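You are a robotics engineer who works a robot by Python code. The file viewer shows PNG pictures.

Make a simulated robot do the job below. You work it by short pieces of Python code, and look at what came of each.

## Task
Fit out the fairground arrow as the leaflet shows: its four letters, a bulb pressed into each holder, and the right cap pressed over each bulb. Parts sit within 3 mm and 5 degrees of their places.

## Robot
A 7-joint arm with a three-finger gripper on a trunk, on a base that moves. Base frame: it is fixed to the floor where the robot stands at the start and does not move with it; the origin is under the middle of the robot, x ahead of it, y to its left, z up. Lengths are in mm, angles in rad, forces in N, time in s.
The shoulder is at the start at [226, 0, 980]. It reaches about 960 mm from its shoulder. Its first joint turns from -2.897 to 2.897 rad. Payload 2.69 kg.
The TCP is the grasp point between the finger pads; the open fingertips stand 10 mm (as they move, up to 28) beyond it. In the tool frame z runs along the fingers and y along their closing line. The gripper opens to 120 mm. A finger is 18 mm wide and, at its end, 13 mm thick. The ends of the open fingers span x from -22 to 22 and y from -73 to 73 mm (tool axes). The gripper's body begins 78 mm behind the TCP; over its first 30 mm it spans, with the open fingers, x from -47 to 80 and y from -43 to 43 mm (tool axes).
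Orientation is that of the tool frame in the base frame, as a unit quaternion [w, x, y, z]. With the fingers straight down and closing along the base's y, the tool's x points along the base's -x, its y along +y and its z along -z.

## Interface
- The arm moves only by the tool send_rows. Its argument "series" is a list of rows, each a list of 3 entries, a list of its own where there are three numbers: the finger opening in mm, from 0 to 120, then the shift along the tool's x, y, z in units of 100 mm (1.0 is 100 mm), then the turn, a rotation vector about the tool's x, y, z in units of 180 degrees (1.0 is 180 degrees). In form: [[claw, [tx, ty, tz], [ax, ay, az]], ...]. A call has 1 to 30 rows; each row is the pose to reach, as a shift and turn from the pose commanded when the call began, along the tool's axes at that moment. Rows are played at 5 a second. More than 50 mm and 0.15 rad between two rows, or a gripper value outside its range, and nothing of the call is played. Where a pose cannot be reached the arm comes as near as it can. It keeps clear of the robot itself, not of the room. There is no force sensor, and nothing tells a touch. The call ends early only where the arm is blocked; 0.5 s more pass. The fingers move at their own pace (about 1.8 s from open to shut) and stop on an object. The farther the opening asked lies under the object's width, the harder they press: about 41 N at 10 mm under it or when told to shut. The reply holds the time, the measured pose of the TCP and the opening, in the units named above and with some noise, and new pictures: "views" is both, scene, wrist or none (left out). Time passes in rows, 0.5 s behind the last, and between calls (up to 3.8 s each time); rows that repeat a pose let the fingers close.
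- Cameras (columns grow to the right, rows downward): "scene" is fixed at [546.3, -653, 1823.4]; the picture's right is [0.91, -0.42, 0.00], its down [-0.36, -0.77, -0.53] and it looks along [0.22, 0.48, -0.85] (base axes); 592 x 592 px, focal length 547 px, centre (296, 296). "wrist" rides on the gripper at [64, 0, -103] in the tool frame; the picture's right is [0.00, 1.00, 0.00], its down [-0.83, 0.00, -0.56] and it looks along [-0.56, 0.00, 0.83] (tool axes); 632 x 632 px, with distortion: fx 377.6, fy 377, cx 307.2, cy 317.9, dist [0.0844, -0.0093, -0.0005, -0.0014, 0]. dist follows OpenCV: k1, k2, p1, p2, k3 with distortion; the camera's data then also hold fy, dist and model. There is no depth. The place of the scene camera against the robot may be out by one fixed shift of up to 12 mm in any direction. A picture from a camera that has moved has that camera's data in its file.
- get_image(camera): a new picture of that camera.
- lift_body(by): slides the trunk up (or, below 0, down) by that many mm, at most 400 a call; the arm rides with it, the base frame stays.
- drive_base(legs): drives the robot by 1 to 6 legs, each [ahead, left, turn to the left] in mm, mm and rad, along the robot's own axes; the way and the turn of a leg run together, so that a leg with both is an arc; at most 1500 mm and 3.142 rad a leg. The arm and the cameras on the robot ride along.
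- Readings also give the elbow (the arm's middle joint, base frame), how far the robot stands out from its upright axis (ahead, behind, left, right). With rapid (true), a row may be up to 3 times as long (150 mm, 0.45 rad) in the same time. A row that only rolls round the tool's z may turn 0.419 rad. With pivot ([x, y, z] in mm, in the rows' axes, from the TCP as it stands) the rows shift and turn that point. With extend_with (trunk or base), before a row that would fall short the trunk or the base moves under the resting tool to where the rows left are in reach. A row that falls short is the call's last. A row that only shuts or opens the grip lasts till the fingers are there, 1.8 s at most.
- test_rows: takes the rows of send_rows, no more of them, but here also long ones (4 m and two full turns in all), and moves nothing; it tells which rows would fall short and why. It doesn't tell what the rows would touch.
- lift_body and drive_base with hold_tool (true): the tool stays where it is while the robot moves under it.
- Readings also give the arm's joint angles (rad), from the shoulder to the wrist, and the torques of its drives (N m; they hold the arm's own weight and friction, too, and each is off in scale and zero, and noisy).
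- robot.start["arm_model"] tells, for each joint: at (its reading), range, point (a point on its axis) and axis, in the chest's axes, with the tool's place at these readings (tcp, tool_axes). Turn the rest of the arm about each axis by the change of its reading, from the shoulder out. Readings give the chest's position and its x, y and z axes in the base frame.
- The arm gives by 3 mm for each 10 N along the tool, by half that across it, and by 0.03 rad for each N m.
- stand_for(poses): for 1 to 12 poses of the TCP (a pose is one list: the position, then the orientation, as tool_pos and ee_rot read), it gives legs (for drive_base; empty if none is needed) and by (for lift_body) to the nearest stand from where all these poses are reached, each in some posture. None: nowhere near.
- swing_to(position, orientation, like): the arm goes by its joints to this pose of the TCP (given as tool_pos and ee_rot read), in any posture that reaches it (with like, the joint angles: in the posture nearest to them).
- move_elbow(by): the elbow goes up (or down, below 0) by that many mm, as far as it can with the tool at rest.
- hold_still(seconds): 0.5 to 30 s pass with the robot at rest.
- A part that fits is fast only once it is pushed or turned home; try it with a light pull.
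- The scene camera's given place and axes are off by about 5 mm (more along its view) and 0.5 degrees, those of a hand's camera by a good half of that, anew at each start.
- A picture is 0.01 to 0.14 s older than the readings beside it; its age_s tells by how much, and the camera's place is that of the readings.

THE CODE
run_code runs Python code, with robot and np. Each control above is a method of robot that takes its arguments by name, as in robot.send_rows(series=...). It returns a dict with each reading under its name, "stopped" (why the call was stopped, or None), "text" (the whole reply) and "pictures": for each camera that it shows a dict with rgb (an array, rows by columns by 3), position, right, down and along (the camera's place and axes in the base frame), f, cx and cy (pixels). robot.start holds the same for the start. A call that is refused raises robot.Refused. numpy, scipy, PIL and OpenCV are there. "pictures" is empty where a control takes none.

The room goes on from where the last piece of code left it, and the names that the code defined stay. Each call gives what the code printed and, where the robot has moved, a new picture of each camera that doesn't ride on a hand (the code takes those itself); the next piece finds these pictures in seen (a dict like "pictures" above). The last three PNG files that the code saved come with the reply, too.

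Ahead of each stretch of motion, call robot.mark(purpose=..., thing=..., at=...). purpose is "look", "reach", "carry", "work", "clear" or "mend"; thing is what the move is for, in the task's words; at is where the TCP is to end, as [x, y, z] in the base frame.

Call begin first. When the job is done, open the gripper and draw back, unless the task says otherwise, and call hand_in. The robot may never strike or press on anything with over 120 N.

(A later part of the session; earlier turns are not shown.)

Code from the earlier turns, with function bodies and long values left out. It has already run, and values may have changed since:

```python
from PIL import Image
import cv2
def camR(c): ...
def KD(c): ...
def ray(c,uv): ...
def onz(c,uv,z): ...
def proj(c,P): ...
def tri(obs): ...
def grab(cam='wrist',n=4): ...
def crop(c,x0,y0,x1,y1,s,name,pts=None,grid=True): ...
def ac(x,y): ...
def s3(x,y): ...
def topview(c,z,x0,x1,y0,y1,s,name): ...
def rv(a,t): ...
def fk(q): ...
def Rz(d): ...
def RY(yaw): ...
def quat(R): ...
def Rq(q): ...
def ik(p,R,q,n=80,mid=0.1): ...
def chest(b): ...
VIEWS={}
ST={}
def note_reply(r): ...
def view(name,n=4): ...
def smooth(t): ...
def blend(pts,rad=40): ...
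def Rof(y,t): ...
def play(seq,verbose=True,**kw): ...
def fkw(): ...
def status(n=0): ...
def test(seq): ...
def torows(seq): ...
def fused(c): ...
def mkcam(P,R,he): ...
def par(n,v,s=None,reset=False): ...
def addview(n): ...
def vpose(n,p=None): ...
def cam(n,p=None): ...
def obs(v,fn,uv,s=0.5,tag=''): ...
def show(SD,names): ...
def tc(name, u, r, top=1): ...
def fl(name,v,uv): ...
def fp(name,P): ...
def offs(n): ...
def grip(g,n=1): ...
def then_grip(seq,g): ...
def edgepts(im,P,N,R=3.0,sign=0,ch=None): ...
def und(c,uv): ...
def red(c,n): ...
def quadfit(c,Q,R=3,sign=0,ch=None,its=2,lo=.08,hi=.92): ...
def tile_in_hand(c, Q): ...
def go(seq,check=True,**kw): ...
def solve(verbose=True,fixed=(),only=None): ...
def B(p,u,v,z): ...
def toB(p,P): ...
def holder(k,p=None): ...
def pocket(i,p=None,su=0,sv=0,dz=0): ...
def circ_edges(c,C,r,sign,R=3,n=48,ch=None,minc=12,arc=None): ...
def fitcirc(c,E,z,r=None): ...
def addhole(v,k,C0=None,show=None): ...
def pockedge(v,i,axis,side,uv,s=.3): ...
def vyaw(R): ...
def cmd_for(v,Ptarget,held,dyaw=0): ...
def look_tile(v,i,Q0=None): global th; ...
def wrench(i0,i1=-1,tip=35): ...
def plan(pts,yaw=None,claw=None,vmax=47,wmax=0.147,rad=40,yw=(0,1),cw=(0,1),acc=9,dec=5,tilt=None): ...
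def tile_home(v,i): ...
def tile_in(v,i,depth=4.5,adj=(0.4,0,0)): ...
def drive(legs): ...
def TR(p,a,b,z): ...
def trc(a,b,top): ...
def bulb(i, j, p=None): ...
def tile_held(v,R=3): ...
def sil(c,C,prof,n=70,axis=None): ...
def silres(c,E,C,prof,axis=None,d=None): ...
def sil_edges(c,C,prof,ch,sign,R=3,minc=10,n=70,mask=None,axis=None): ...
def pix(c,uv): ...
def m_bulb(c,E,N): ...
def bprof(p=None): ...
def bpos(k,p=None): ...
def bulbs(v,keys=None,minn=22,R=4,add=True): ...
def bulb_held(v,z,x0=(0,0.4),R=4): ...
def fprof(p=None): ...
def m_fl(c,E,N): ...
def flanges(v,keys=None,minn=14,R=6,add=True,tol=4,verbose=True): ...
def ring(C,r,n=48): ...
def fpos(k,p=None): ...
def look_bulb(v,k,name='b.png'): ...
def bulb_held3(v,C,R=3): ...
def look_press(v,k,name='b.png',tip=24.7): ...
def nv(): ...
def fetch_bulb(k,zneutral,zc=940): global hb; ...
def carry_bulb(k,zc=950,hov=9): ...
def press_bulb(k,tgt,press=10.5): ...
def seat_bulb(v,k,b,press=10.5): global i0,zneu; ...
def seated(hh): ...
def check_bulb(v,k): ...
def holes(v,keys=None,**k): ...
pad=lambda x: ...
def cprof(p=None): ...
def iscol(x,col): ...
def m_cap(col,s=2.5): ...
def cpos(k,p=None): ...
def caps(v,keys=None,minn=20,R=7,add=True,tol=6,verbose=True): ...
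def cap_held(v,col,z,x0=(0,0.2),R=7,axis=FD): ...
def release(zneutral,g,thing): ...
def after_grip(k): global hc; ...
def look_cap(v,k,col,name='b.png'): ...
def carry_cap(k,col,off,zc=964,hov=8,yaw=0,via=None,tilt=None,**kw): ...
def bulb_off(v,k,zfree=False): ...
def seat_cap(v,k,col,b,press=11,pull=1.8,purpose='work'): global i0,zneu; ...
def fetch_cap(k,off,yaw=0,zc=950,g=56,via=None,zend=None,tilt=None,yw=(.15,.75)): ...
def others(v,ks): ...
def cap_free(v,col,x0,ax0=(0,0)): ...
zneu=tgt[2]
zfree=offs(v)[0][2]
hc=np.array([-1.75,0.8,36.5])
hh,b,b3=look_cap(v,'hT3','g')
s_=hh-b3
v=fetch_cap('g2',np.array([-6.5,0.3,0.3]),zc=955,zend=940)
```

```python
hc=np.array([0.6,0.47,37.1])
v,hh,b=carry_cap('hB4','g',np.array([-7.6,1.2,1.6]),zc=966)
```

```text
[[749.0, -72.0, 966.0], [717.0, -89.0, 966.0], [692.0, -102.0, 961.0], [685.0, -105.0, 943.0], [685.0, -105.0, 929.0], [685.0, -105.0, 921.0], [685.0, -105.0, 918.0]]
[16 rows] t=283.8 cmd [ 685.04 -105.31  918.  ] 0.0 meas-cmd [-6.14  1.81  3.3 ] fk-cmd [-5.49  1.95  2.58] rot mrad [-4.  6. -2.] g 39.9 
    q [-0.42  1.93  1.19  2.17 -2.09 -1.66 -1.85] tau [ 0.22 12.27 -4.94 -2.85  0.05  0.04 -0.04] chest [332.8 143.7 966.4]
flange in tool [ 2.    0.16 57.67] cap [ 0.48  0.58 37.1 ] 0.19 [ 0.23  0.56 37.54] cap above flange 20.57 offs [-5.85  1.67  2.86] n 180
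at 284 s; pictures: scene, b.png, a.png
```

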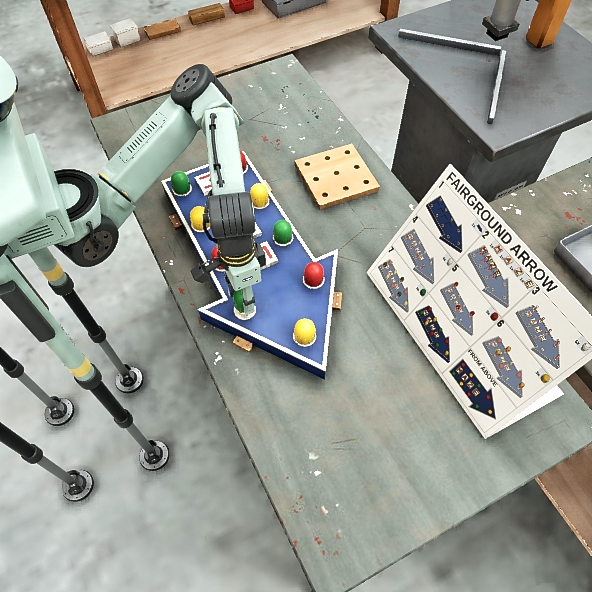

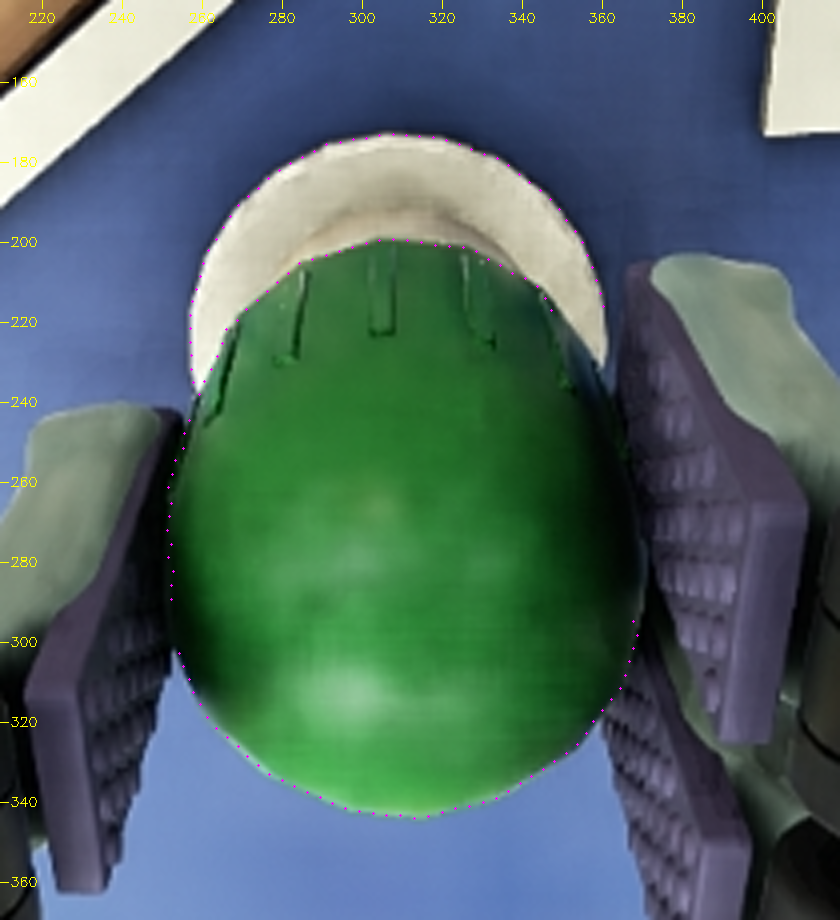

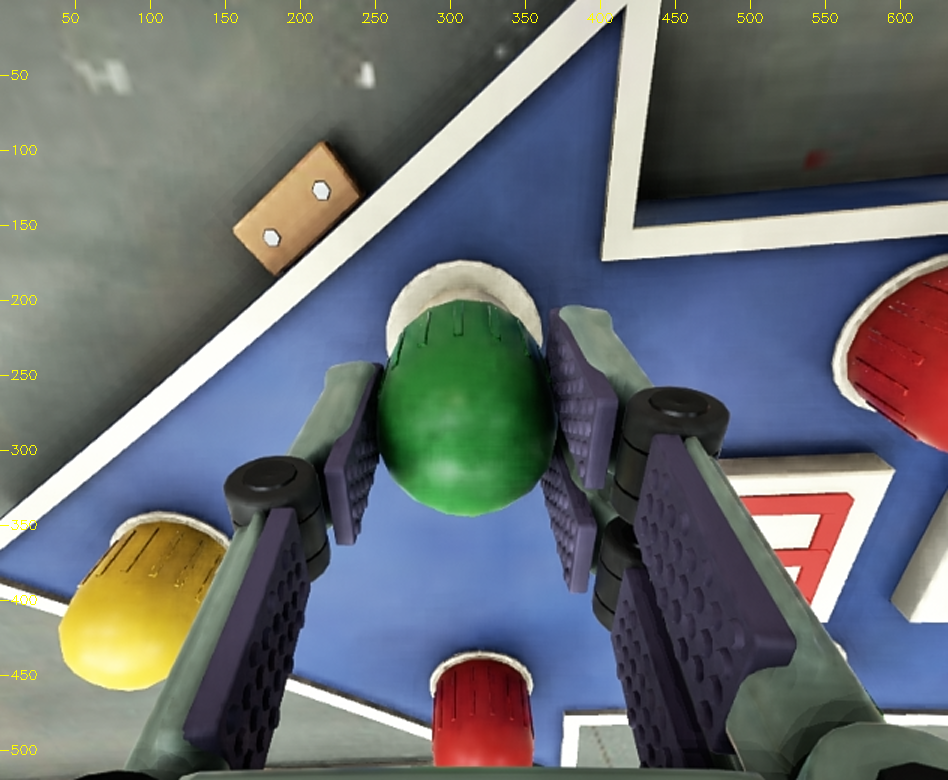

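```python
zfree=offs(v)[0][2]
d,e,f=seat_cap(v,'hB4','g',b,press=11.5,pull=1.0)
v=list(VIEWS)[-1]; print('held down by',zfree-offs(v)[0][2])
```

```text
corr [ -1.65  -0.47 -18.96]
[11 rows] t=286.1 cmd [ 683.39 -105.78  900.04] 0.0 meas-cmd [-6.59  0.78  0.46] fk-cmd [-6.34  1.75  0.94] rot mrad [-6.  2. -2.] g 39.6 
    q [-0.41  1.91  1.22  2.21 -2.05 -1.63 -1.87] tau [-0.14 12.78 -5.91 -3.57 -0.07 -0.47  0.1 ] chest [332.9 143.6 965.8]
flange in tool [-0.08  0.74 37.86] cap [-0.52  0.71 37.1 ] 0.18 [-0.29  0.72 36.71] cap above flange 0.76 offs [-6.48  1.54  1.02] n 152
pull force [-1.01 -1.45 -4.71] height 0.76 off centre [0.44 0.03]
held down by 1.8368244719912354
at 286 s; pictures: scene, b.png
```

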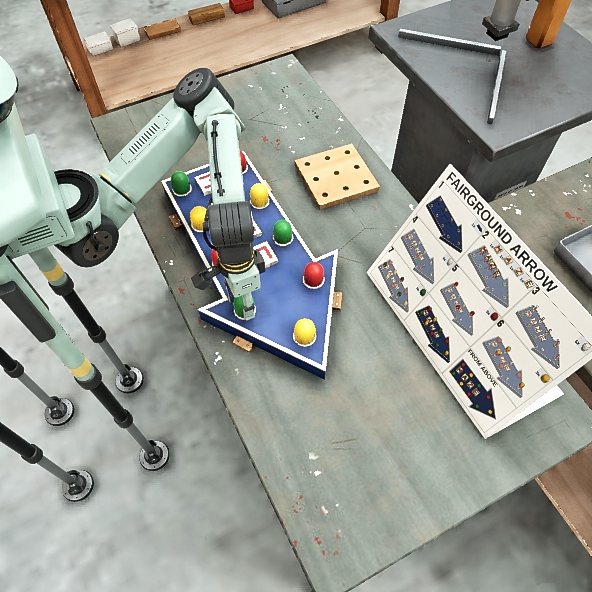

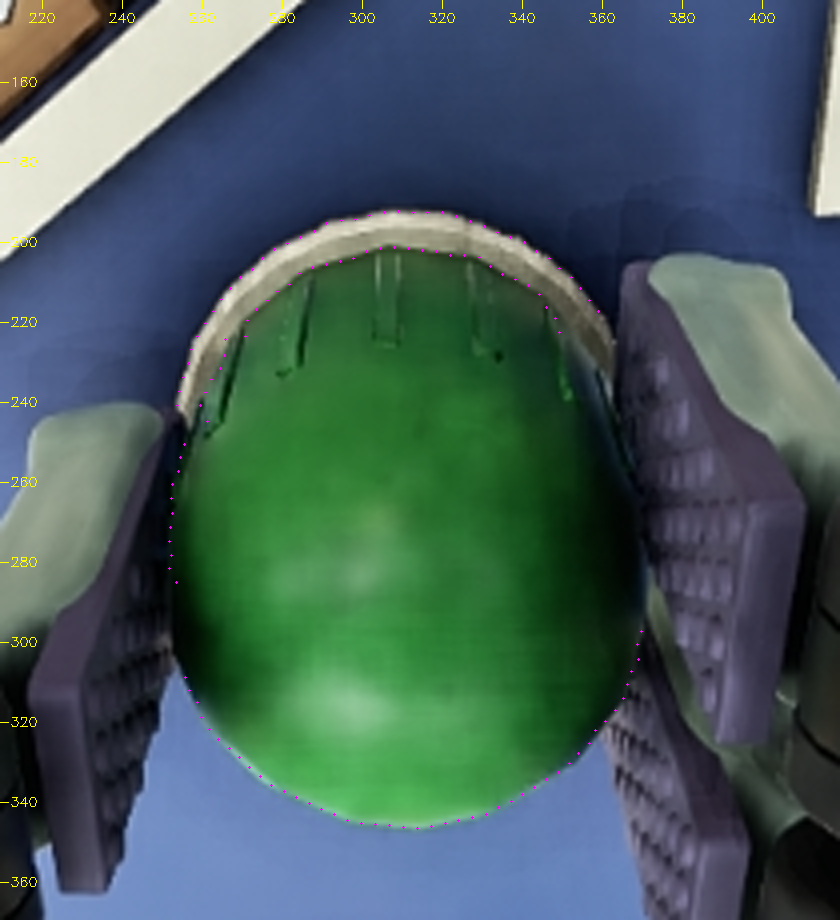

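```python
release(zneu-0.9,56,'green cap')
v=nv(); hh,b,b3=look_cap(v,'hB4','g'); s_=hh-b3; print('seat',s_)
assert np.linalg.norm(s_[:2]-[0.3,0.05])<0.35 and s_[2]<1.6
P=np.array([700.,-30,1150])
robot.mark(purpose='clear',thing='green cap',at=list(map(float,P)))
go(plan([np.r_[ST['Pc'][:2],985],P],yaw=0,claw=110,rad=40,acc=8,dec=8,cw=(.4,1)))
W=grab('wrist'); crop(W,0,0,632,520,2,'a.png',grid=False)
S2=grab('scene'); crop(S2,140,130,400,400,4,'c.png',grid=False)
```

```text
flange in tool [ 0.02  0.84 39.22] cap [ 0.38  0.88 37.1 ] 0.21 [-0.16  0.83 38.01] cap above flange 2.12 offs [-6.36  1.49  4.28] n 147
seat [0.18 0.01 1.21]
TEST would fall short: row 8, 9 (row 8: joint 2, 6 at its end (1 is at the shoulder); short by 16.0 mm and 0.0 rad; the last pose is in reach with the trunk moved by 50.0 mm; with extend_with the robot looks for a place from which the rows are in reach)
Traceback (most recent call last):
  File "code124", line 6, in <module>
    go(plan([np.r_[ST['Pc'][:2],985],P],yaw=0,claw=110,rad=40,acc=8,dec=8,cw=(.4,1)))
    ~~^^^^^^^^^^^^^^^^^^^^^^^^^^^^^^^^^^^^^^^^^^^^^^^^^^^^^^^^^^^^^^^^^^^^^^^^^^^^^^^
  File "code17", line 5, in go
    if 'every row is in reach' not in t: print('TEST',t); raise RuntimeError('reach')
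                                                          ^^^^^^^^^^^^^^^^^^^^^^^^^^^
RuntimeError: reach
at 287 s; pictures: scene, b.png
```

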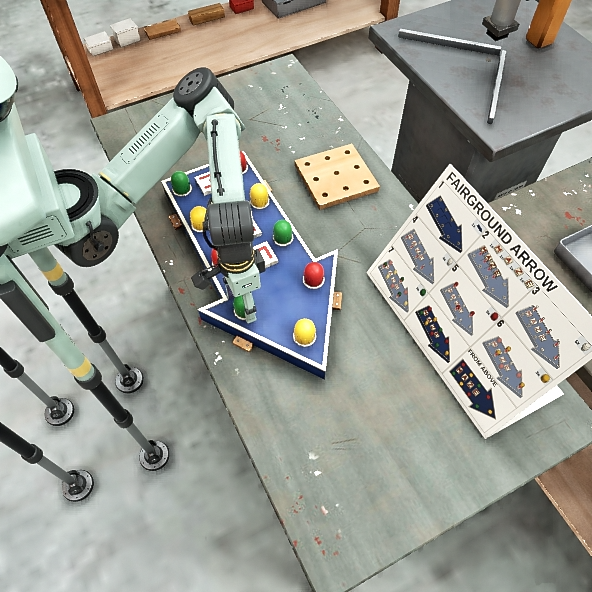

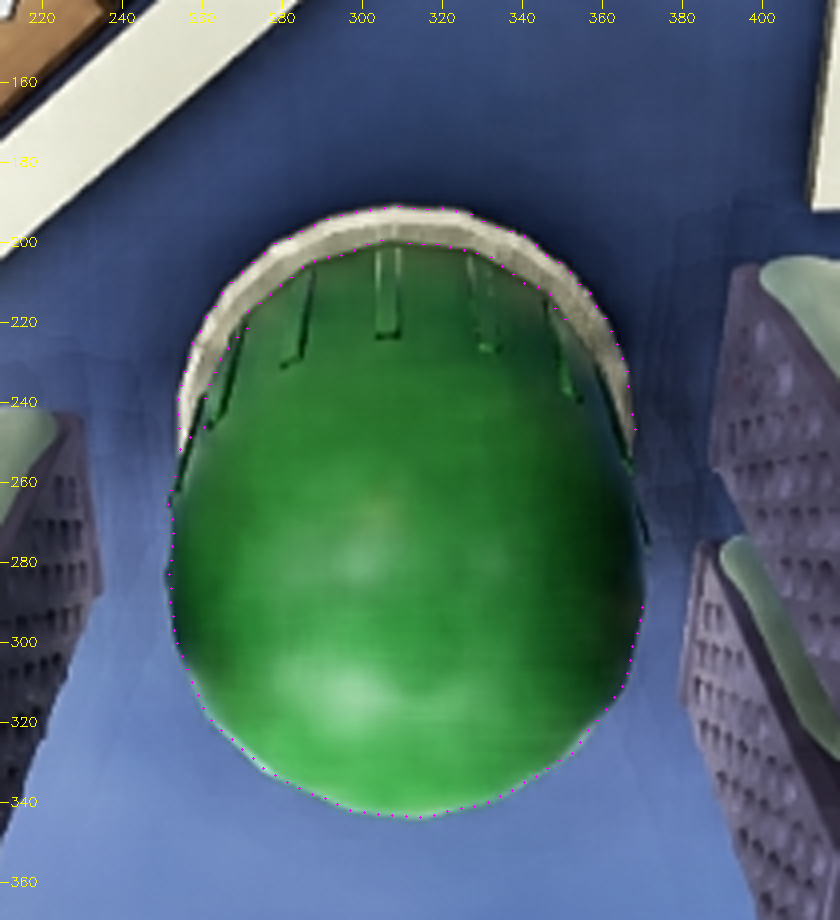

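```python
P=np.array([735.,-40,1095])
robot.mark(purpose='clear',thing='green cap',at=list(map(float,P)))
seq=plan([np.r_[ST['Pc'][:2],985],P],yaw=0,claw=110,rad=40,acc=8,dec=8,cw=(.5,1)); print([(s[0],s[1].round(0).tolist()) for s in seq])
go(seq)
W=grab('wrist'); crop(W,0,0,632,520,2,'a.png',grid=False)
S2=grab('scene'); crop(S2,140,130,400,400,4,'c.png',grid=False)
```

```text
[(56.0, [683.0, -106.0, 906.0]), (56.0, [683.0, -106.0, 926.0]), (56.0, [684.0, -105.0, 959.0]), (56.0, [695.0, -92.0, 1003.0]), (110.0, [710.0, -72.0, 1042.0]), (110.0, [724.0, -54.0, 1072.0]), (110.0, [732.0, -44.0, 1089.0]), (110.0, [735.0, -40.0, 1095.0])]
[8 rows] t=289.3 cmd [ 735.  -40. 1095.] 0.0 meas-cmd [-5.2  2.4  3.1] fk-cmd [-4.36  2.72  3.47] rot mrad [-4.  6. -2.] g 110.2 
    q [-0.55  2.07  0.9   1.78 -2.28 -2.01 -1.58] tau [ 0.32 12.5  -3.97 -3.16 -0.07 -0.03  0.02] chest [332.8 143.6 966.6]
at 289 s; pictures: scene, a.png, c.png
```

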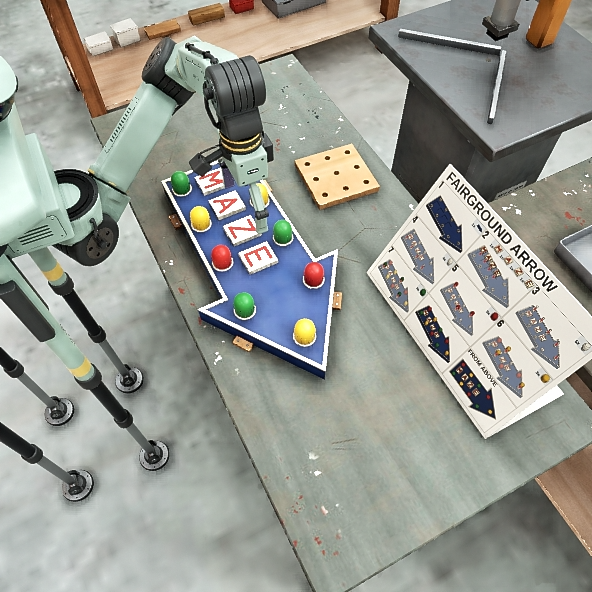

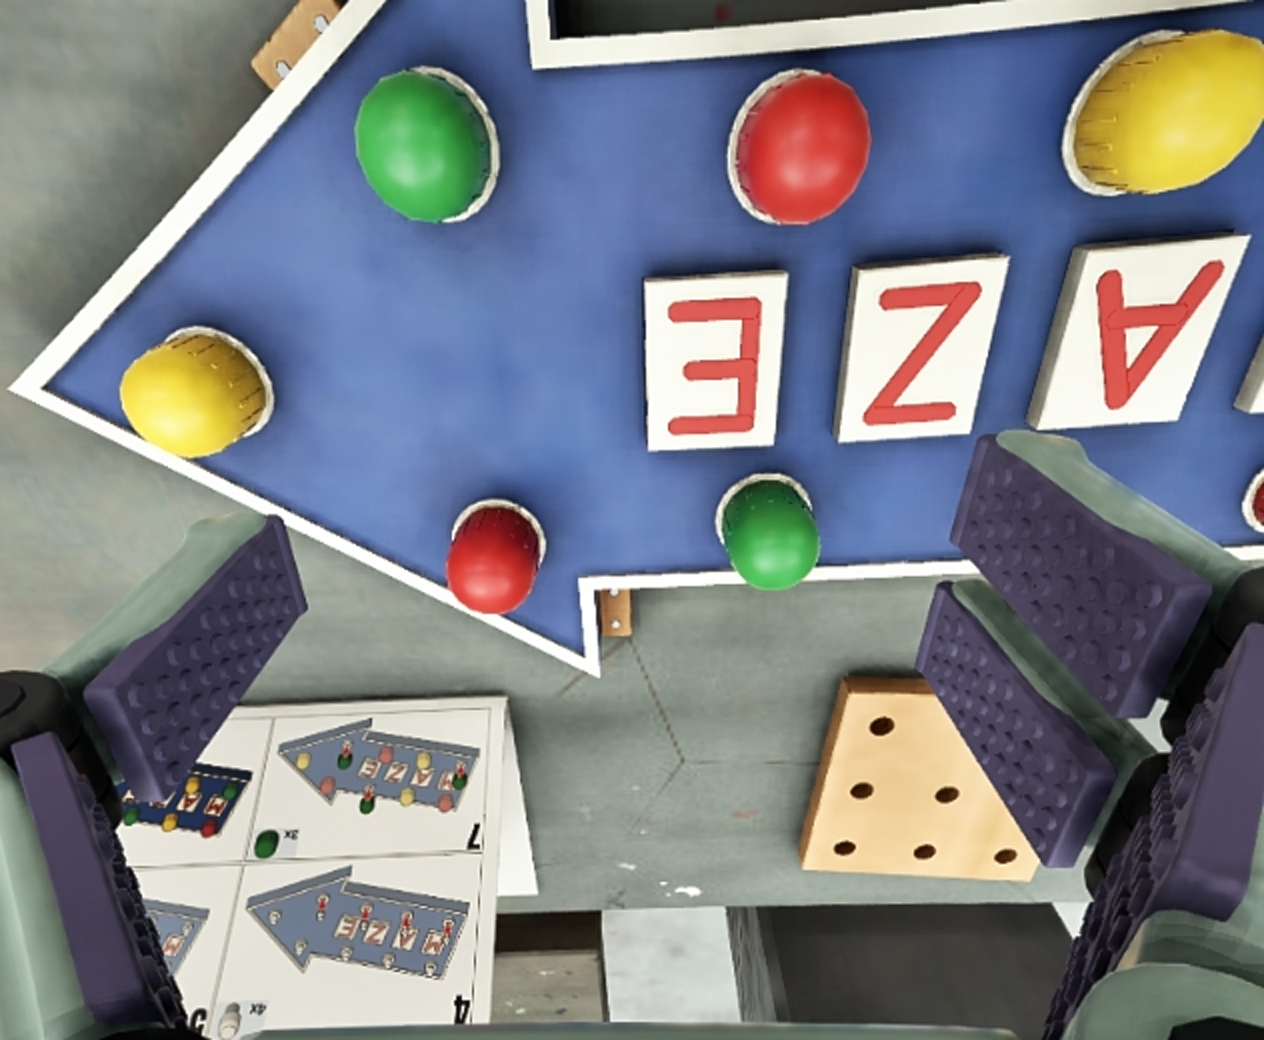

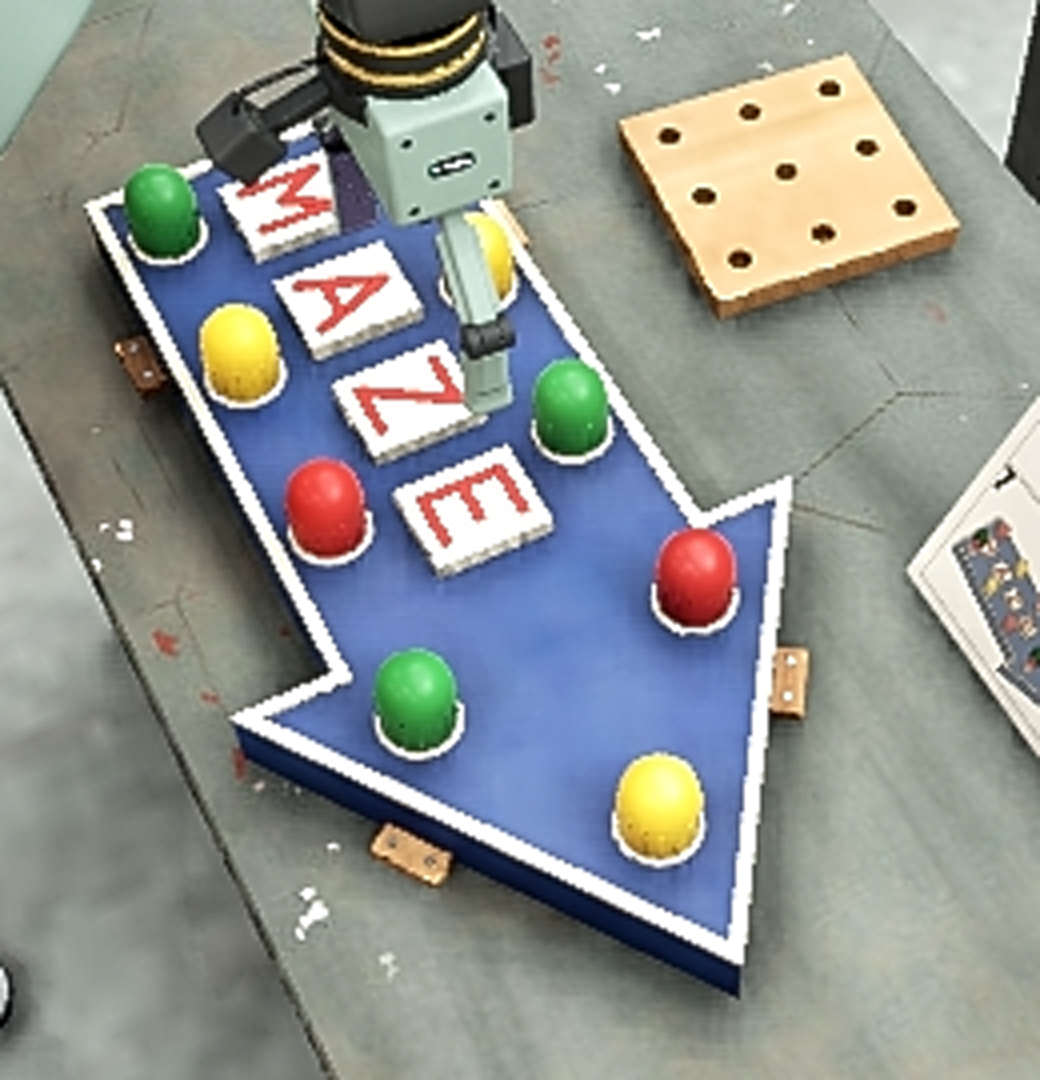

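```python
A0=cam('S')['rgb']; A1=S2['rgb']
g0=cv2.cvtColor(A0,cv2.COLOR_RGB2GRAY).astype(np.float32); g1_=cv2.cvtColor(A1,cv2.COLOR_RGB2GRAY).astype(np.float32)
for nm,(x0,y0,x1,y1) in dict(leaflet=(410,200,570,400),tray=(345,165,385,205),tip=(300,350,335,385),corner=(192,300,228,330)).items():
    T=g0[y0:y1,x0:x1]; r=cv2.matchTemplate(g1_[y0-6:y1+6,x0-6:x1+6],T,cv2.TM_CCOEFF_NORMED); j=np.unravel_index(r.argmax(),r.shape); print(nm,np.array(j)-6,round(float(r.max()),2))
Image.fromarray(np.hstack([A0,A1])).save('a.png')
```

```text
leaflet [0 0] 1.0
tray [0 0] 0.83
tip [0 0] 0.99
corner [0 0] 0.99
at 289 s; pictures: a.png
```

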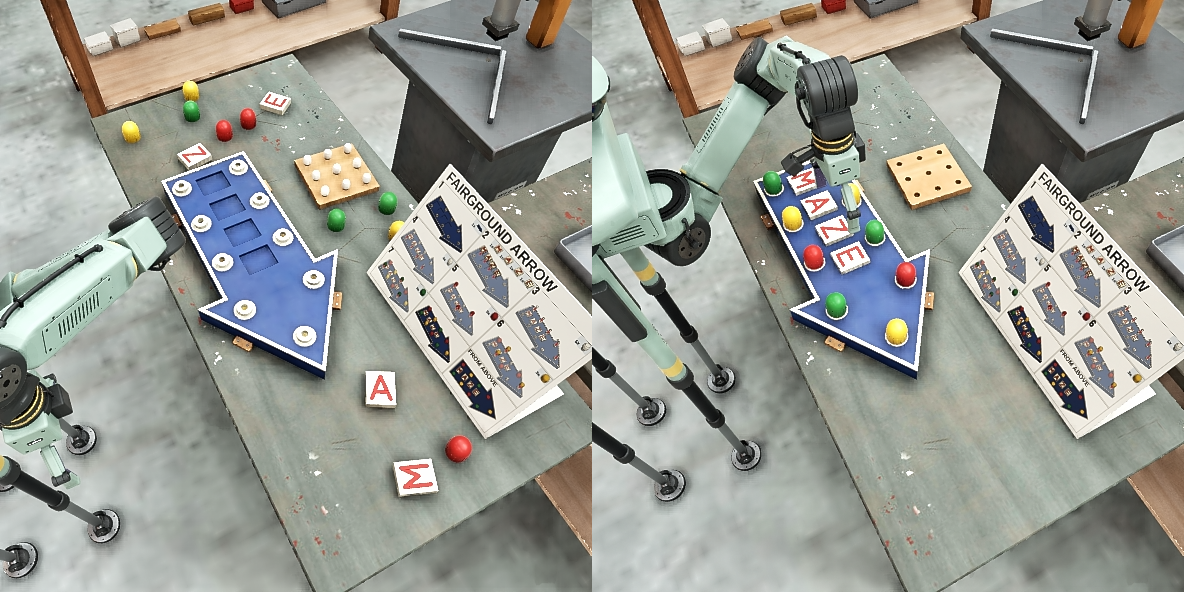

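Request:
hand_in()

```text
Handed in.
```

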